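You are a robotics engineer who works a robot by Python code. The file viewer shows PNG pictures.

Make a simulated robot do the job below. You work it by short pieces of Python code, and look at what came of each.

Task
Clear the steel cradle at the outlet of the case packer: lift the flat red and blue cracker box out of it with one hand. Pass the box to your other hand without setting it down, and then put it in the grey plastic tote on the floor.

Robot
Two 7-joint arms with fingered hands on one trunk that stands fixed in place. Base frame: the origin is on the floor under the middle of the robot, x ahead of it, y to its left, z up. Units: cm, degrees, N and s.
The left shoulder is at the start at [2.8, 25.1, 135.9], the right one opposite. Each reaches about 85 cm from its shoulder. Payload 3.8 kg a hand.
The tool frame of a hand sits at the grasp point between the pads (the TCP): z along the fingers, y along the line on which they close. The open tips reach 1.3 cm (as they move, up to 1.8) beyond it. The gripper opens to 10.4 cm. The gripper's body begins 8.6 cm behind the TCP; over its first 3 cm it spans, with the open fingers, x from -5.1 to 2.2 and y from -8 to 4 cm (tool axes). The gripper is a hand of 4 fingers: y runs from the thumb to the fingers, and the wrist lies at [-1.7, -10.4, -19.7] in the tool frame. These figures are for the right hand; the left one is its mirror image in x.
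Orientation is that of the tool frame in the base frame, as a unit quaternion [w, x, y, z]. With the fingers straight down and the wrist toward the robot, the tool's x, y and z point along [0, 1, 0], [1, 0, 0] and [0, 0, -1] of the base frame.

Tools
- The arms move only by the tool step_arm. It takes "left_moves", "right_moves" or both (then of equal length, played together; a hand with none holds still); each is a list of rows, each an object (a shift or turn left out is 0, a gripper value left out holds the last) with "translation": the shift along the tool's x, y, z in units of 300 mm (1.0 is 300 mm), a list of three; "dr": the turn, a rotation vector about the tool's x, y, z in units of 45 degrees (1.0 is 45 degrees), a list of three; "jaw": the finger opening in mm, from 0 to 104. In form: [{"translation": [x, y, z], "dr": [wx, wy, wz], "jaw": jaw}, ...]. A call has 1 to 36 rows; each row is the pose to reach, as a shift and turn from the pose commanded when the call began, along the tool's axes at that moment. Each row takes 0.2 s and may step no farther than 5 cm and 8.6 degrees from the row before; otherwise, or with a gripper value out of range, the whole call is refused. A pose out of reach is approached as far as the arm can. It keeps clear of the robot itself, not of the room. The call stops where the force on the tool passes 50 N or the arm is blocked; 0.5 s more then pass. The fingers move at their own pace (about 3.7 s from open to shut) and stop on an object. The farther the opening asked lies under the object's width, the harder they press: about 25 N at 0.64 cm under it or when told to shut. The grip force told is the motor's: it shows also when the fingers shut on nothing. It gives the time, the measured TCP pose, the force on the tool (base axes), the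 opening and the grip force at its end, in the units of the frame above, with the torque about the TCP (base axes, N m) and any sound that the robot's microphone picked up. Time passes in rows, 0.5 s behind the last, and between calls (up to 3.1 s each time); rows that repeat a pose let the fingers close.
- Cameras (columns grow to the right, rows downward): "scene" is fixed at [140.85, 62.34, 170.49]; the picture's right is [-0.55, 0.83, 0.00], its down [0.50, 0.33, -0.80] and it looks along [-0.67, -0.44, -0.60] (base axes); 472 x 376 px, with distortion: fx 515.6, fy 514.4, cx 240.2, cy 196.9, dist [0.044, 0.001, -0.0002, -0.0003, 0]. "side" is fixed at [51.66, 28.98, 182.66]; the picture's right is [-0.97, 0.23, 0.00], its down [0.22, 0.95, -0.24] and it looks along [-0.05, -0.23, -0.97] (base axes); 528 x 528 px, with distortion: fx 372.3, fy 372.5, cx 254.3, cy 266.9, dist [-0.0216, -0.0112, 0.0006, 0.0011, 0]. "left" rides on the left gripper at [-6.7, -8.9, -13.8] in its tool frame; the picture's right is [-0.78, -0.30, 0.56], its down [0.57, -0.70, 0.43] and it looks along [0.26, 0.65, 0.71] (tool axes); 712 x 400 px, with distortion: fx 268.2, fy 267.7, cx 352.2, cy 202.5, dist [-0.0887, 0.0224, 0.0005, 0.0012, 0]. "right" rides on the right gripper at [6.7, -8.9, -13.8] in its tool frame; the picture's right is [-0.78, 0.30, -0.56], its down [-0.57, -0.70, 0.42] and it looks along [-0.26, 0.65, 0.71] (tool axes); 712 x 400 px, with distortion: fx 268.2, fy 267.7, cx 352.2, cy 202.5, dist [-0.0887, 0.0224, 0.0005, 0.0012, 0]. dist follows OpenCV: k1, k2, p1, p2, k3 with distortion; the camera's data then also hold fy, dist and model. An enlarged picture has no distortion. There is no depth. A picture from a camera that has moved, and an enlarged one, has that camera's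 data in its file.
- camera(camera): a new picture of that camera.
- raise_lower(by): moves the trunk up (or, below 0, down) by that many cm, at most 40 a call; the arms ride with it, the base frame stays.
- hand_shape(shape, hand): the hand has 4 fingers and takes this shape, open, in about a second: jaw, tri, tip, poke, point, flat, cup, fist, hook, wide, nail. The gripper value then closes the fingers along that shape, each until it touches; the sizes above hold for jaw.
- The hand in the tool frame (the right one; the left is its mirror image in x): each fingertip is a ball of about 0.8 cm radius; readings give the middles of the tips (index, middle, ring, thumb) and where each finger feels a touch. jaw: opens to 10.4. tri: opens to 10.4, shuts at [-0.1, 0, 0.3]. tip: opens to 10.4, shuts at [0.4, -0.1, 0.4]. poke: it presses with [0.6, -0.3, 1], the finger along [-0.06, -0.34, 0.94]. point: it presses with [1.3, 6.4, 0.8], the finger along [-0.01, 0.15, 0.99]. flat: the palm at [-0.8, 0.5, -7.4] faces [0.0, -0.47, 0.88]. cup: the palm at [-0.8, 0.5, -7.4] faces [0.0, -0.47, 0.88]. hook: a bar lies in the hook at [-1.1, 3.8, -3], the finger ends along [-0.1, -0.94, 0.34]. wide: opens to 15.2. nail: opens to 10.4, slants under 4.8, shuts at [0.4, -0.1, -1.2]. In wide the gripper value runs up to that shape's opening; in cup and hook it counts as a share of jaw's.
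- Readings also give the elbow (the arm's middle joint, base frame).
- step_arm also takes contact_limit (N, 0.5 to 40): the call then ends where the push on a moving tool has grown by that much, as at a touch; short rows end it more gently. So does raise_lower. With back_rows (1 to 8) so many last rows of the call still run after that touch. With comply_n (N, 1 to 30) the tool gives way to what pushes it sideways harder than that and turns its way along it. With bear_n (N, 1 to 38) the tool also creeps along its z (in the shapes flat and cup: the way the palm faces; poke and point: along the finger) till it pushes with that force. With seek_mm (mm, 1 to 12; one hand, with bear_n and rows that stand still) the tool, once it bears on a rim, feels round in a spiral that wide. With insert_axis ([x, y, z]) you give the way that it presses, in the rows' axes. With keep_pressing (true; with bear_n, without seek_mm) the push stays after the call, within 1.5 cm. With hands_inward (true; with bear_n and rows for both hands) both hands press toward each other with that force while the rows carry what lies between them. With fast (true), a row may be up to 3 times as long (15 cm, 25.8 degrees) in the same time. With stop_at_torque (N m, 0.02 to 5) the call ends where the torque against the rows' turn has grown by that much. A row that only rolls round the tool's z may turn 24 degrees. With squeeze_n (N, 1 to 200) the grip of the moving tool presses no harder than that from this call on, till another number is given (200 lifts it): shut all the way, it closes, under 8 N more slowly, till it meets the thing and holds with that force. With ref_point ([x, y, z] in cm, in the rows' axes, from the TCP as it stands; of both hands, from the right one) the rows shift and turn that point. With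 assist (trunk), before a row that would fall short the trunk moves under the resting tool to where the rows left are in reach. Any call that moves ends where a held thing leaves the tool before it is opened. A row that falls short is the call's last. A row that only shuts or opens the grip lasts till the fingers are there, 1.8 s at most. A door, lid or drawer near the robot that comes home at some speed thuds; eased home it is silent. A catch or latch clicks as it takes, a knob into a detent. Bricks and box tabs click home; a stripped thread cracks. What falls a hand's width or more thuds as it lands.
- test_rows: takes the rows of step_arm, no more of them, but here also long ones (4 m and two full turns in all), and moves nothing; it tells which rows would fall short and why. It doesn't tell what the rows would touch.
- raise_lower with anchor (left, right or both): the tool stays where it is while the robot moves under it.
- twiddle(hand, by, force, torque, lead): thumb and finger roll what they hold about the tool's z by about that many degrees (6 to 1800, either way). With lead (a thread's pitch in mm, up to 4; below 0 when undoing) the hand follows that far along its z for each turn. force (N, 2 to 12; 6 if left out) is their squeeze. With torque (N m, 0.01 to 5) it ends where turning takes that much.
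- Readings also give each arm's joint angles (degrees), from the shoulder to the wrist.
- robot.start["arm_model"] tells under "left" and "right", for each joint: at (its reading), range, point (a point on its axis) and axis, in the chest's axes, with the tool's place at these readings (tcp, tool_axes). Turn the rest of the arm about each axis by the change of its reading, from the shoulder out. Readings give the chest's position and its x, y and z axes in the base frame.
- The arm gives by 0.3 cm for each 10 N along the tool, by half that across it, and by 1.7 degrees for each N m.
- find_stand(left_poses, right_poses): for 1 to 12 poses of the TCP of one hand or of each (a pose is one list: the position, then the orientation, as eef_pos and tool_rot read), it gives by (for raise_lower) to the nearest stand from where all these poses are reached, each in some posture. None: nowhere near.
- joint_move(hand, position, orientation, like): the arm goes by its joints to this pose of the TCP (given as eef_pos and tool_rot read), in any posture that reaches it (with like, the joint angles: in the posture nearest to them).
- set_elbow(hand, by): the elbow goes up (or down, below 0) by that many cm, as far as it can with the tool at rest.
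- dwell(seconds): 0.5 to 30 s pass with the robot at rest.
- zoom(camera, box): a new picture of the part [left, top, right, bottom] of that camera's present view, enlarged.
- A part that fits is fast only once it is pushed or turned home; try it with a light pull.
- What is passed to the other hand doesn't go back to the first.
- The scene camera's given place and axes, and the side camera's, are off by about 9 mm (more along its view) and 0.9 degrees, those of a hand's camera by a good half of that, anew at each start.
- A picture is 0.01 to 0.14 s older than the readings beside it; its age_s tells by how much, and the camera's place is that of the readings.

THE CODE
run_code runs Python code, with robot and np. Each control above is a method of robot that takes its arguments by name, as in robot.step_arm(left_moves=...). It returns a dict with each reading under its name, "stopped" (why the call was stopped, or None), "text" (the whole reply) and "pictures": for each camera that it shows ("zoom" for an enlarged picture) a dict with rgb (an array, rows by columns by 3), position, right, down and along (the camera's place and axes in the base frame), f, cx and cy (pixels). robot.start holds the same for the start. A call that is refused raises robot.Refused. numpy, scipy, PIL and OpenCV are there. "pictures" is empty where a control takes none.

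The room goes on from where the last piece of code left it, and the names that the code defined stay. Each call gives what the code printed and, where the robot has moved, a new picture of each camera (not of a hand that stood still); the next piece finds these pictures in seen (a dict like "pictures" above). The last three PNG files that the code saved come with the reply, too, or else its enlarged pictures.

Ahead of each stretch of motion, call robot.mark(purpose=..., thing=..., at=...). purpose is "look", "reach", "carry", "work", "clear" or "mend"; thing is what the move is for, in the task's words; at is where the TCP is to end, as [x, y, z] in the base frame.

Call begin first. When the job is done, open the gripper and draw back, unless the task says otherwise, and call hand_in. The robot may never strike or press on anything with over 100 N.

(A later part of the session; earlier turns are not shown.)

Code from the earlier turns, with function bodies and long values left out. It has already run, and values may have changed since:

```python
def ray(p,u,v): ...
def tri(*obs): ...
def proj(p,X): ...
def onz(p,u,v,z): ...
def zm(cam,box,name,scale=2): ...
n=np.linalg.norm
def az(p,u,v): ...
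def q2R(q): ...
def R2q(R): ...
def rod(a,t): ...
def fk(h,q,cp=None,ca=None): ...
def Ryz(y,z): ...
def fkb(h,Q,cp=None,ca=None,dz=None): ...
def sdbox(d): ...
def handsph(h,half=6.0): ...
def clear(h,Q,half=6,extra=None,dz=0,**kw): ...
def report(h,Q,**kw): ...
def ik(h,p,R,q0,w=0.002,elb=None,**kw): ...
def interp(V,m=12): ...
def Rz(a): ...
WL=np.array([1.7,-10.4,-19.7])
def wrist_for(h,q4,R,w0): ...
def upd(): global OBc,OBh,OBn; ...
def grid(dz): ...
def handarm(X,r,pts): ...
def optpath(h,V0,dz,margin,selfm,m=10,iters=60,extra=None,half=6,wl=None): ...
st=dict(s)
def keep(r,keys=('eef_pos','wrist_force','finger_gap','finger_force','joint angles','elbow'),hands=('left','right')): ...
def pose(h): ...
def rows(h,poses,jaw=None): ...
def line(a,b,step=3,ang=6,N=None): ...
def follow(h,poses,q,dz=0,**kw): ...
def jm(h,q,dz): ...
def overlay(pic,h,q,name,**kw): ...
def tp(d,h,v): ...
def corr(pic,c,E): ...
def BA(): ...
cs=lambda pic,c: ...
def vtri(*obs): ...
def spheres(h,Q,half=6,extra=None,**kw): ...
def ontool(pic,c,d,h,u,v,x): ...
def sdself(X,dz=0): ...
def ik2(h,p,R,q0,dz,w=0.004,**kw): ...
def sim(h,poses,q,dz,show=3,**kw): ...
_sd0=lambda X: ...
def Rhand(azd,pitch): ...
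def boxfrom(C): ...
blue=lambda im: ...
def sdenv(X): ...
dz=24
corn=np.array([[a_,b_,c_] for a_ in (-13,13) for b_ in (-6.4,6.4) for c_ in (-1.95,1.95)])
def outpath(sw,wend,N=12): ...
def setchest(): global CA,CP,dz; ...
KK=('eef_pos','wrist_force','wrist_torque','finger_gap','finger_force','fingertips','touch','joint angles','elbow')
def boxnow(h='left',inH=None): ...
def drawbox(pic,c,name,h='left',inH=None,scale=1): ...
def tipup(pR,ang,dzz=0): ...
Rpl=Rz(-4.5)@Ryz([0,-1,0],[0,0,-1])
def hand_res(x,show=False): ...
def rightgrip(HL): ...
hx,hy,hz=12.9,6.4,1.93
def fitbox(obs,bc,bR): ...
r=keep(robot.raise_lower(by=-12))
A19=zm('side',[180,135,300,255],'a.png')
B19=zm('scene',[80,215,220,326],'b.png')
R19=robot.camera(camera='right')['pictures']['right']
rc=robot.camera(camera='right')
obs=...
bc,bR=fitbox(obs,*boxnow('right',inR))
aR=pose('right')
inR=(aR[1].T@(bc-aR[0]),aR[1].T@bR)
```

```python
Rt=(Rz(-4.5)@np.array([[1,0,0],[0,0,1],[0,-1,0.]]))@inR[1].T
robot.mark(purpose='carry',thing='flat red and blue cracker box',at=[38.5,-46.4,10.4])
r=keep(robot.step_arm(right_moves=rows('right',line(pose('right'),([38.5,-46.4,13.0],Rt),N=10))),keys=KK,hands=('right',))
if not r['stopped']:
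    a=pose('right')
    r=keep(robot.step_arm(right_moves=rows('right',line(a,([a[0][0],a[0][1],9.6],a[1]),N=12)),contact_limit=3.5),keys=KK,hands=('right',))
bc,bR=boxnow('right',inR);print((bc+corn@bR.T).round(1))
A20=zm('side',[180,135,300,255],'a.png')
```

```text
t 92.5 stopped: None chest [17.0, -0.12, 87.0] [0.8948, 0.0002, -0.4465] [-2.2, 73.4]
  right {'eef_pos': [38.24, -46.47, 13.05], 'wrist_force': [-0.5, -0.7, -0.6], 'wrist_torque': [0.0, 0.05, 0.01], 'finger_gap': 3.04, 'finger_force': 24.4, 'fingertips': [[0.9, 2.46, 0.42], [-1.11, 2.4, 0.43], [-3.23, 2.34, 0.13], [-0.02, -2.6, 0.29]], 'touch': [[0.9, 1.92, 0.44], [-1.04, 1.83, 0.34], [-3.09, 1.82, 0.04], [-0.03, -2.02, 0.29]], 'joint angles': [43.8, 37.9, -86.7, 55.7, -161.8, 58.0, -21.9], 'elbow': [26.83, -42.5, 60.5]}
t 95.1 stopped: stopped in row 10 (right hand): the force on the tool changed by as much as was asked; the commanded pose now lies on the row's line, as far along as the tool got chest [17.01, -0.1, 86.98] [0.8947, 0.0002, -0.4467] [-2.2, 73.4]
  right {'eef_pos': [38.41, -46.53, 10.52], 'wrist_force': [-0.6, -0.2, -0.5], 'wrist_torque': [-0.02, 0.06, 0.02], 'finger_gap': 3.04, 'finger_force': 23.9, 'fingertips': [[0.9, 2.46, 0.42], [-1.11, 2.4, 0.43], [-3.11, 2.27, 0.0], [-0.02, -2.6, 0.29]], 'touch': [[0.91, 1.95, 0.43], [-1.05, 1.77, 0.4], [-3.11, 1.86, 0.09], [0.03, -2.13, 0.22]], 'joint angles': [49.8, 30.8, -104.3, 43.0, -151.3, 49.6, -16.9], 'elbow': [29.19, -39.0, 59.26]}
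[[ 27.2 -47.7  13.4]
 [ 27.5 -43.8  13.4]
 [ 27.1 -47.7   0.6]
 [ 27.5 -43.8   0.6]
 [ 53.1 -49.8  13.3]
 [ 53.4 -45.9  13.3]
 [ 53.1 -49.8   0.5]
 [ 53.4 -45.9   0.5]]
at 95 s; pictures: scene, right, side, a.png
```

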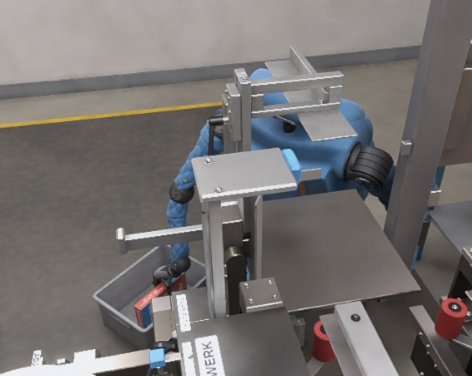

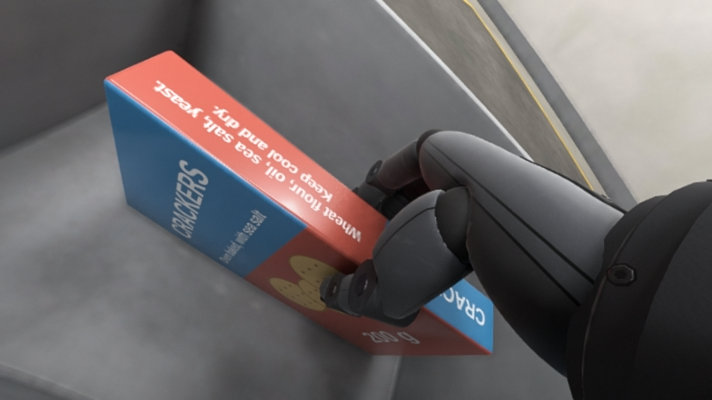

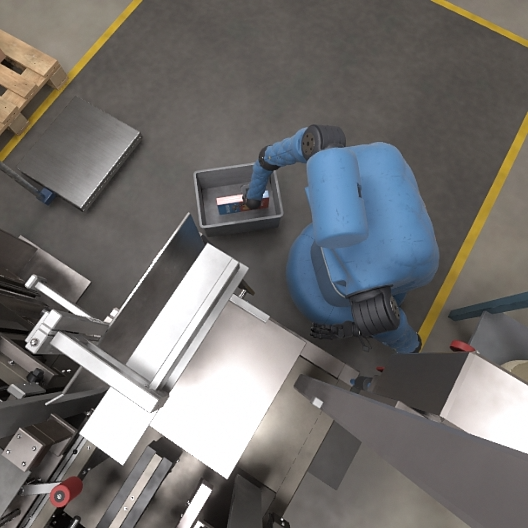

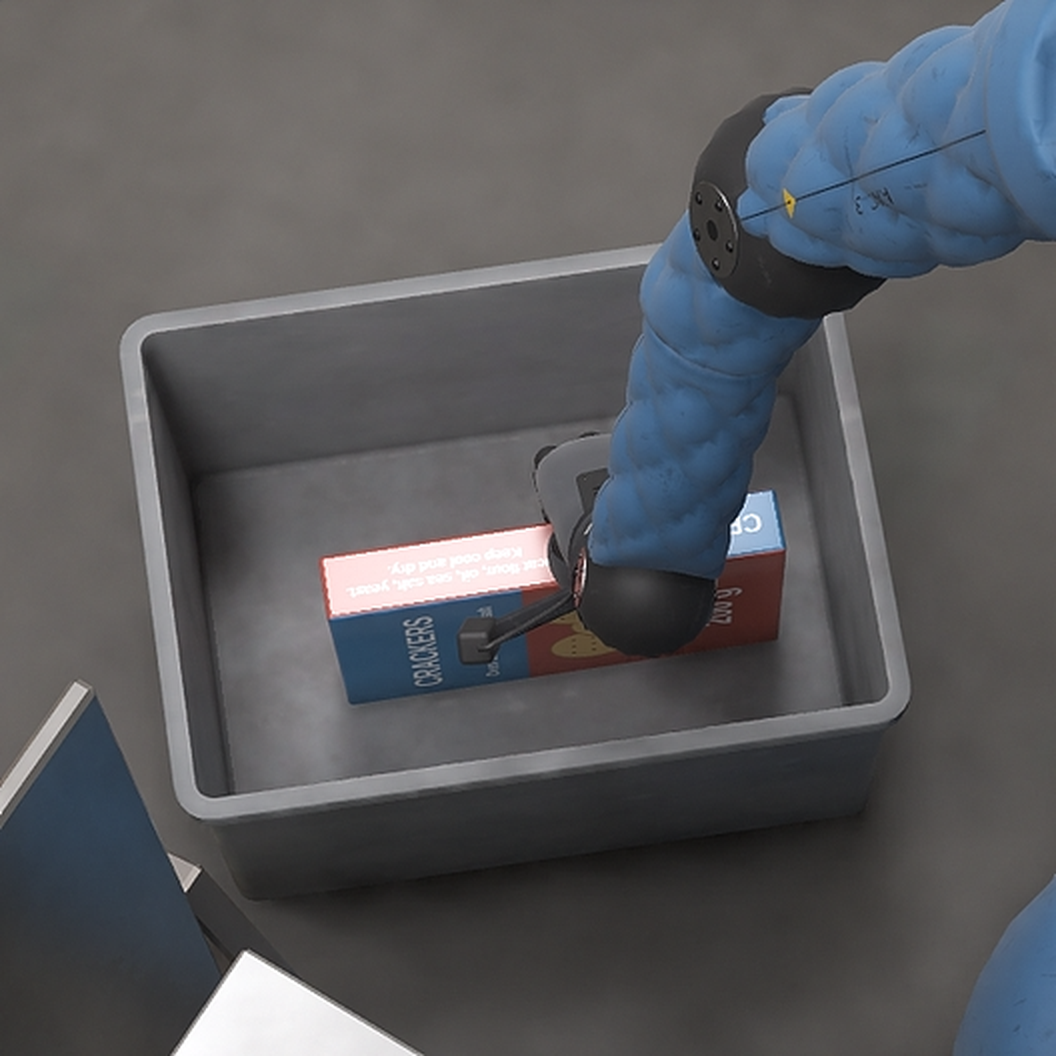

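```python
a=pose('right')
robot.mark(purpose='clear',thing='flat red and blue cracker box',at=[38.4,-46.5,37])
pa=line(a,(a[0]+[0,0,6],a[1]),N=4)+line((a[0]+[0,0,6],a[1]),(a[0]+[0,0,26.5],a[1]),N=7)
r=keep(robot.step_arm(right_moves=[{'jaw':74}]+rows('right',pa)),keys=KK);print([l for l in r['text'].split('\n') if 'sound' in l or 'heard' in l])
A21=zm('side',[180,135,300,255],'a.png')
B21=zm('scene',[80,225,220,336],'b.png')
```

```text
t 99.4 stopped: None chest [17.0, -0.13, 86.99] [0.8948, 0.0003, -0.4465] [-2.2, 73.4]
  left {'eef_pos': [23.67, 23.91, 28.22], 'wrist_force': [-0.8, 1.1, -0.5], 'wrist_torque': [0.03, -0.02, 0.02], 'finger_gap': 7.86, 'finger_force': 0.1, 'fingertips': [[-1.0, 4.56, 0.35], [1.09, 4.65, 0.37], [3.4, 4.52, 0.03], [0.01, -4.62, 0.26]], 'touch': None, 'joint angles': [-8.5, 22.7, -43.7, 53.7, 35.9, 67.8, 150.3], 'elbow': [2.79, 35.59, 59.8]}
  right {'eef_pos': [38.29, -46.58, 37.1], 'wrist_force': [0.6, -0.2, -0.7], 'wrist_torque': [0.01, 0.01, 0.0], 'finger_gap': 7.54, 'finger_force': 0.0, 'fingertips': [[1.14, 4.49, 0.4], [-1.12, 4.39, 0.39], [-3.28, 4.52, 0.13], [-0.04, -4.71, 0.23]], 'touch': None, 'joint angles': [67.3, 74.3, -100.0, 119.8, -152.2, 86.0, -17.8], 'elbow': [25.53, -55.41, 77.61]}
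[]
at 99 s; pictures: scene, right, side, a.png, b.png
```

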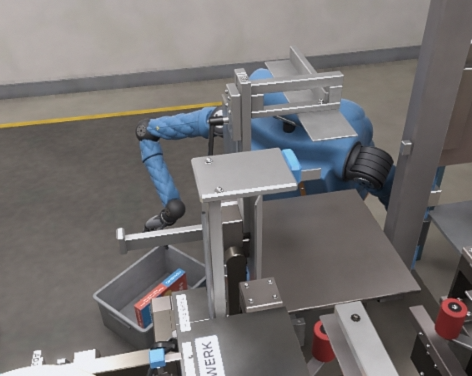

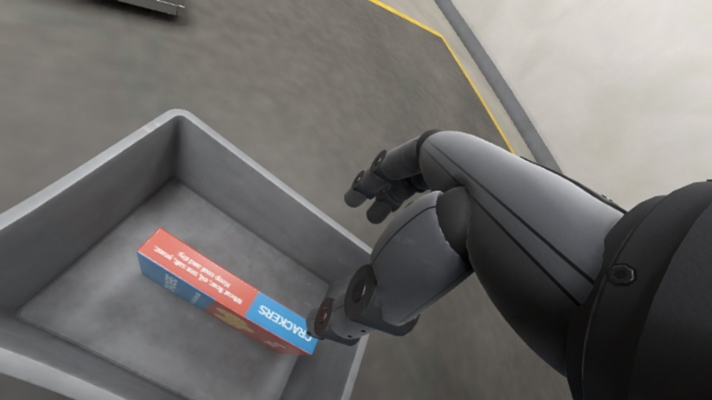

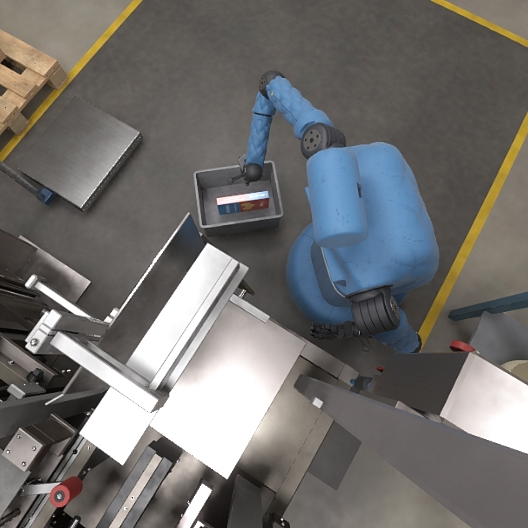

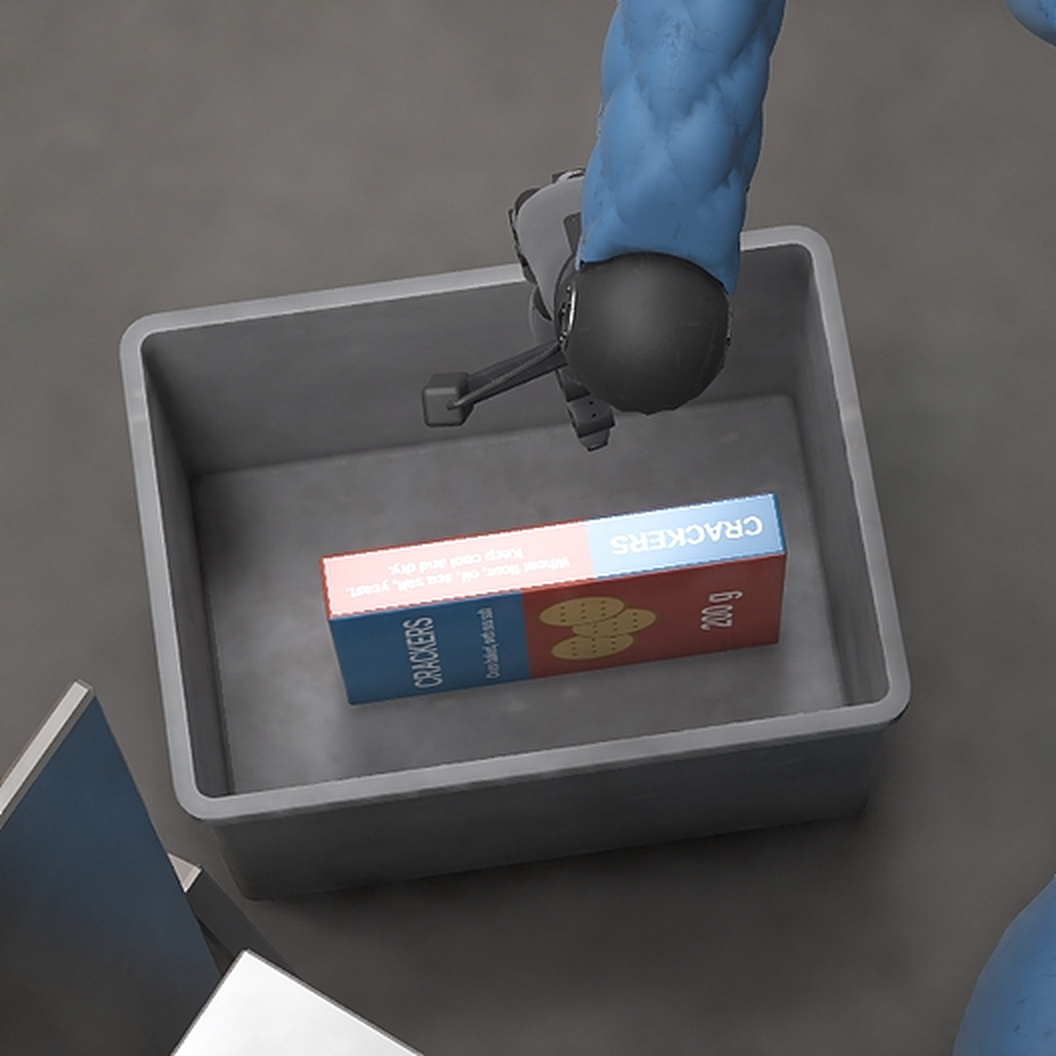

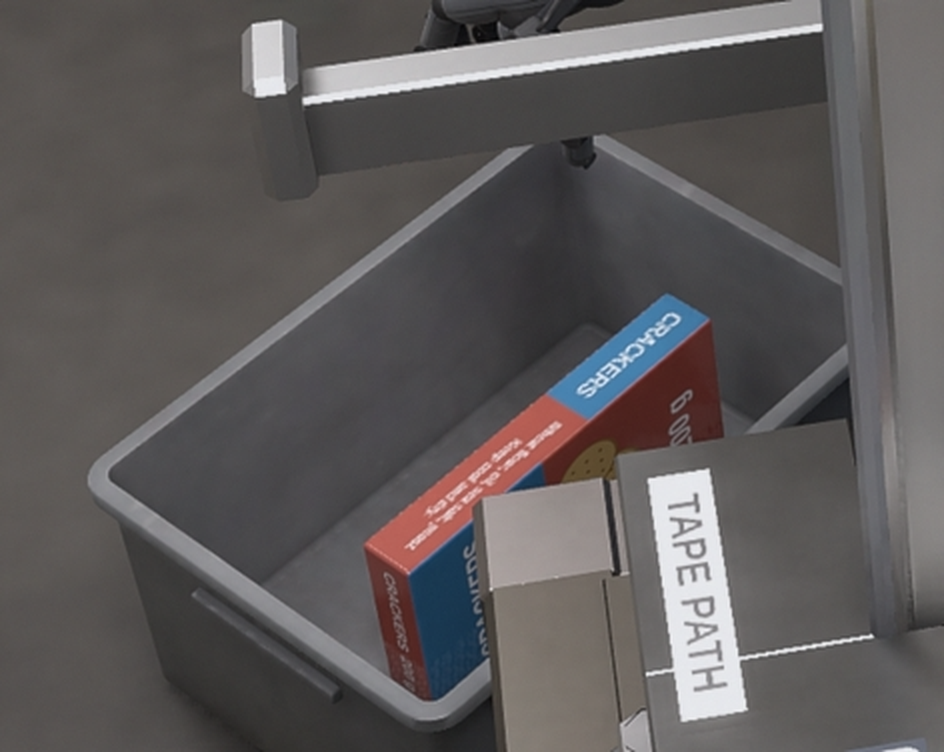

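Request:
hand_in()

```text
Handed in.
```

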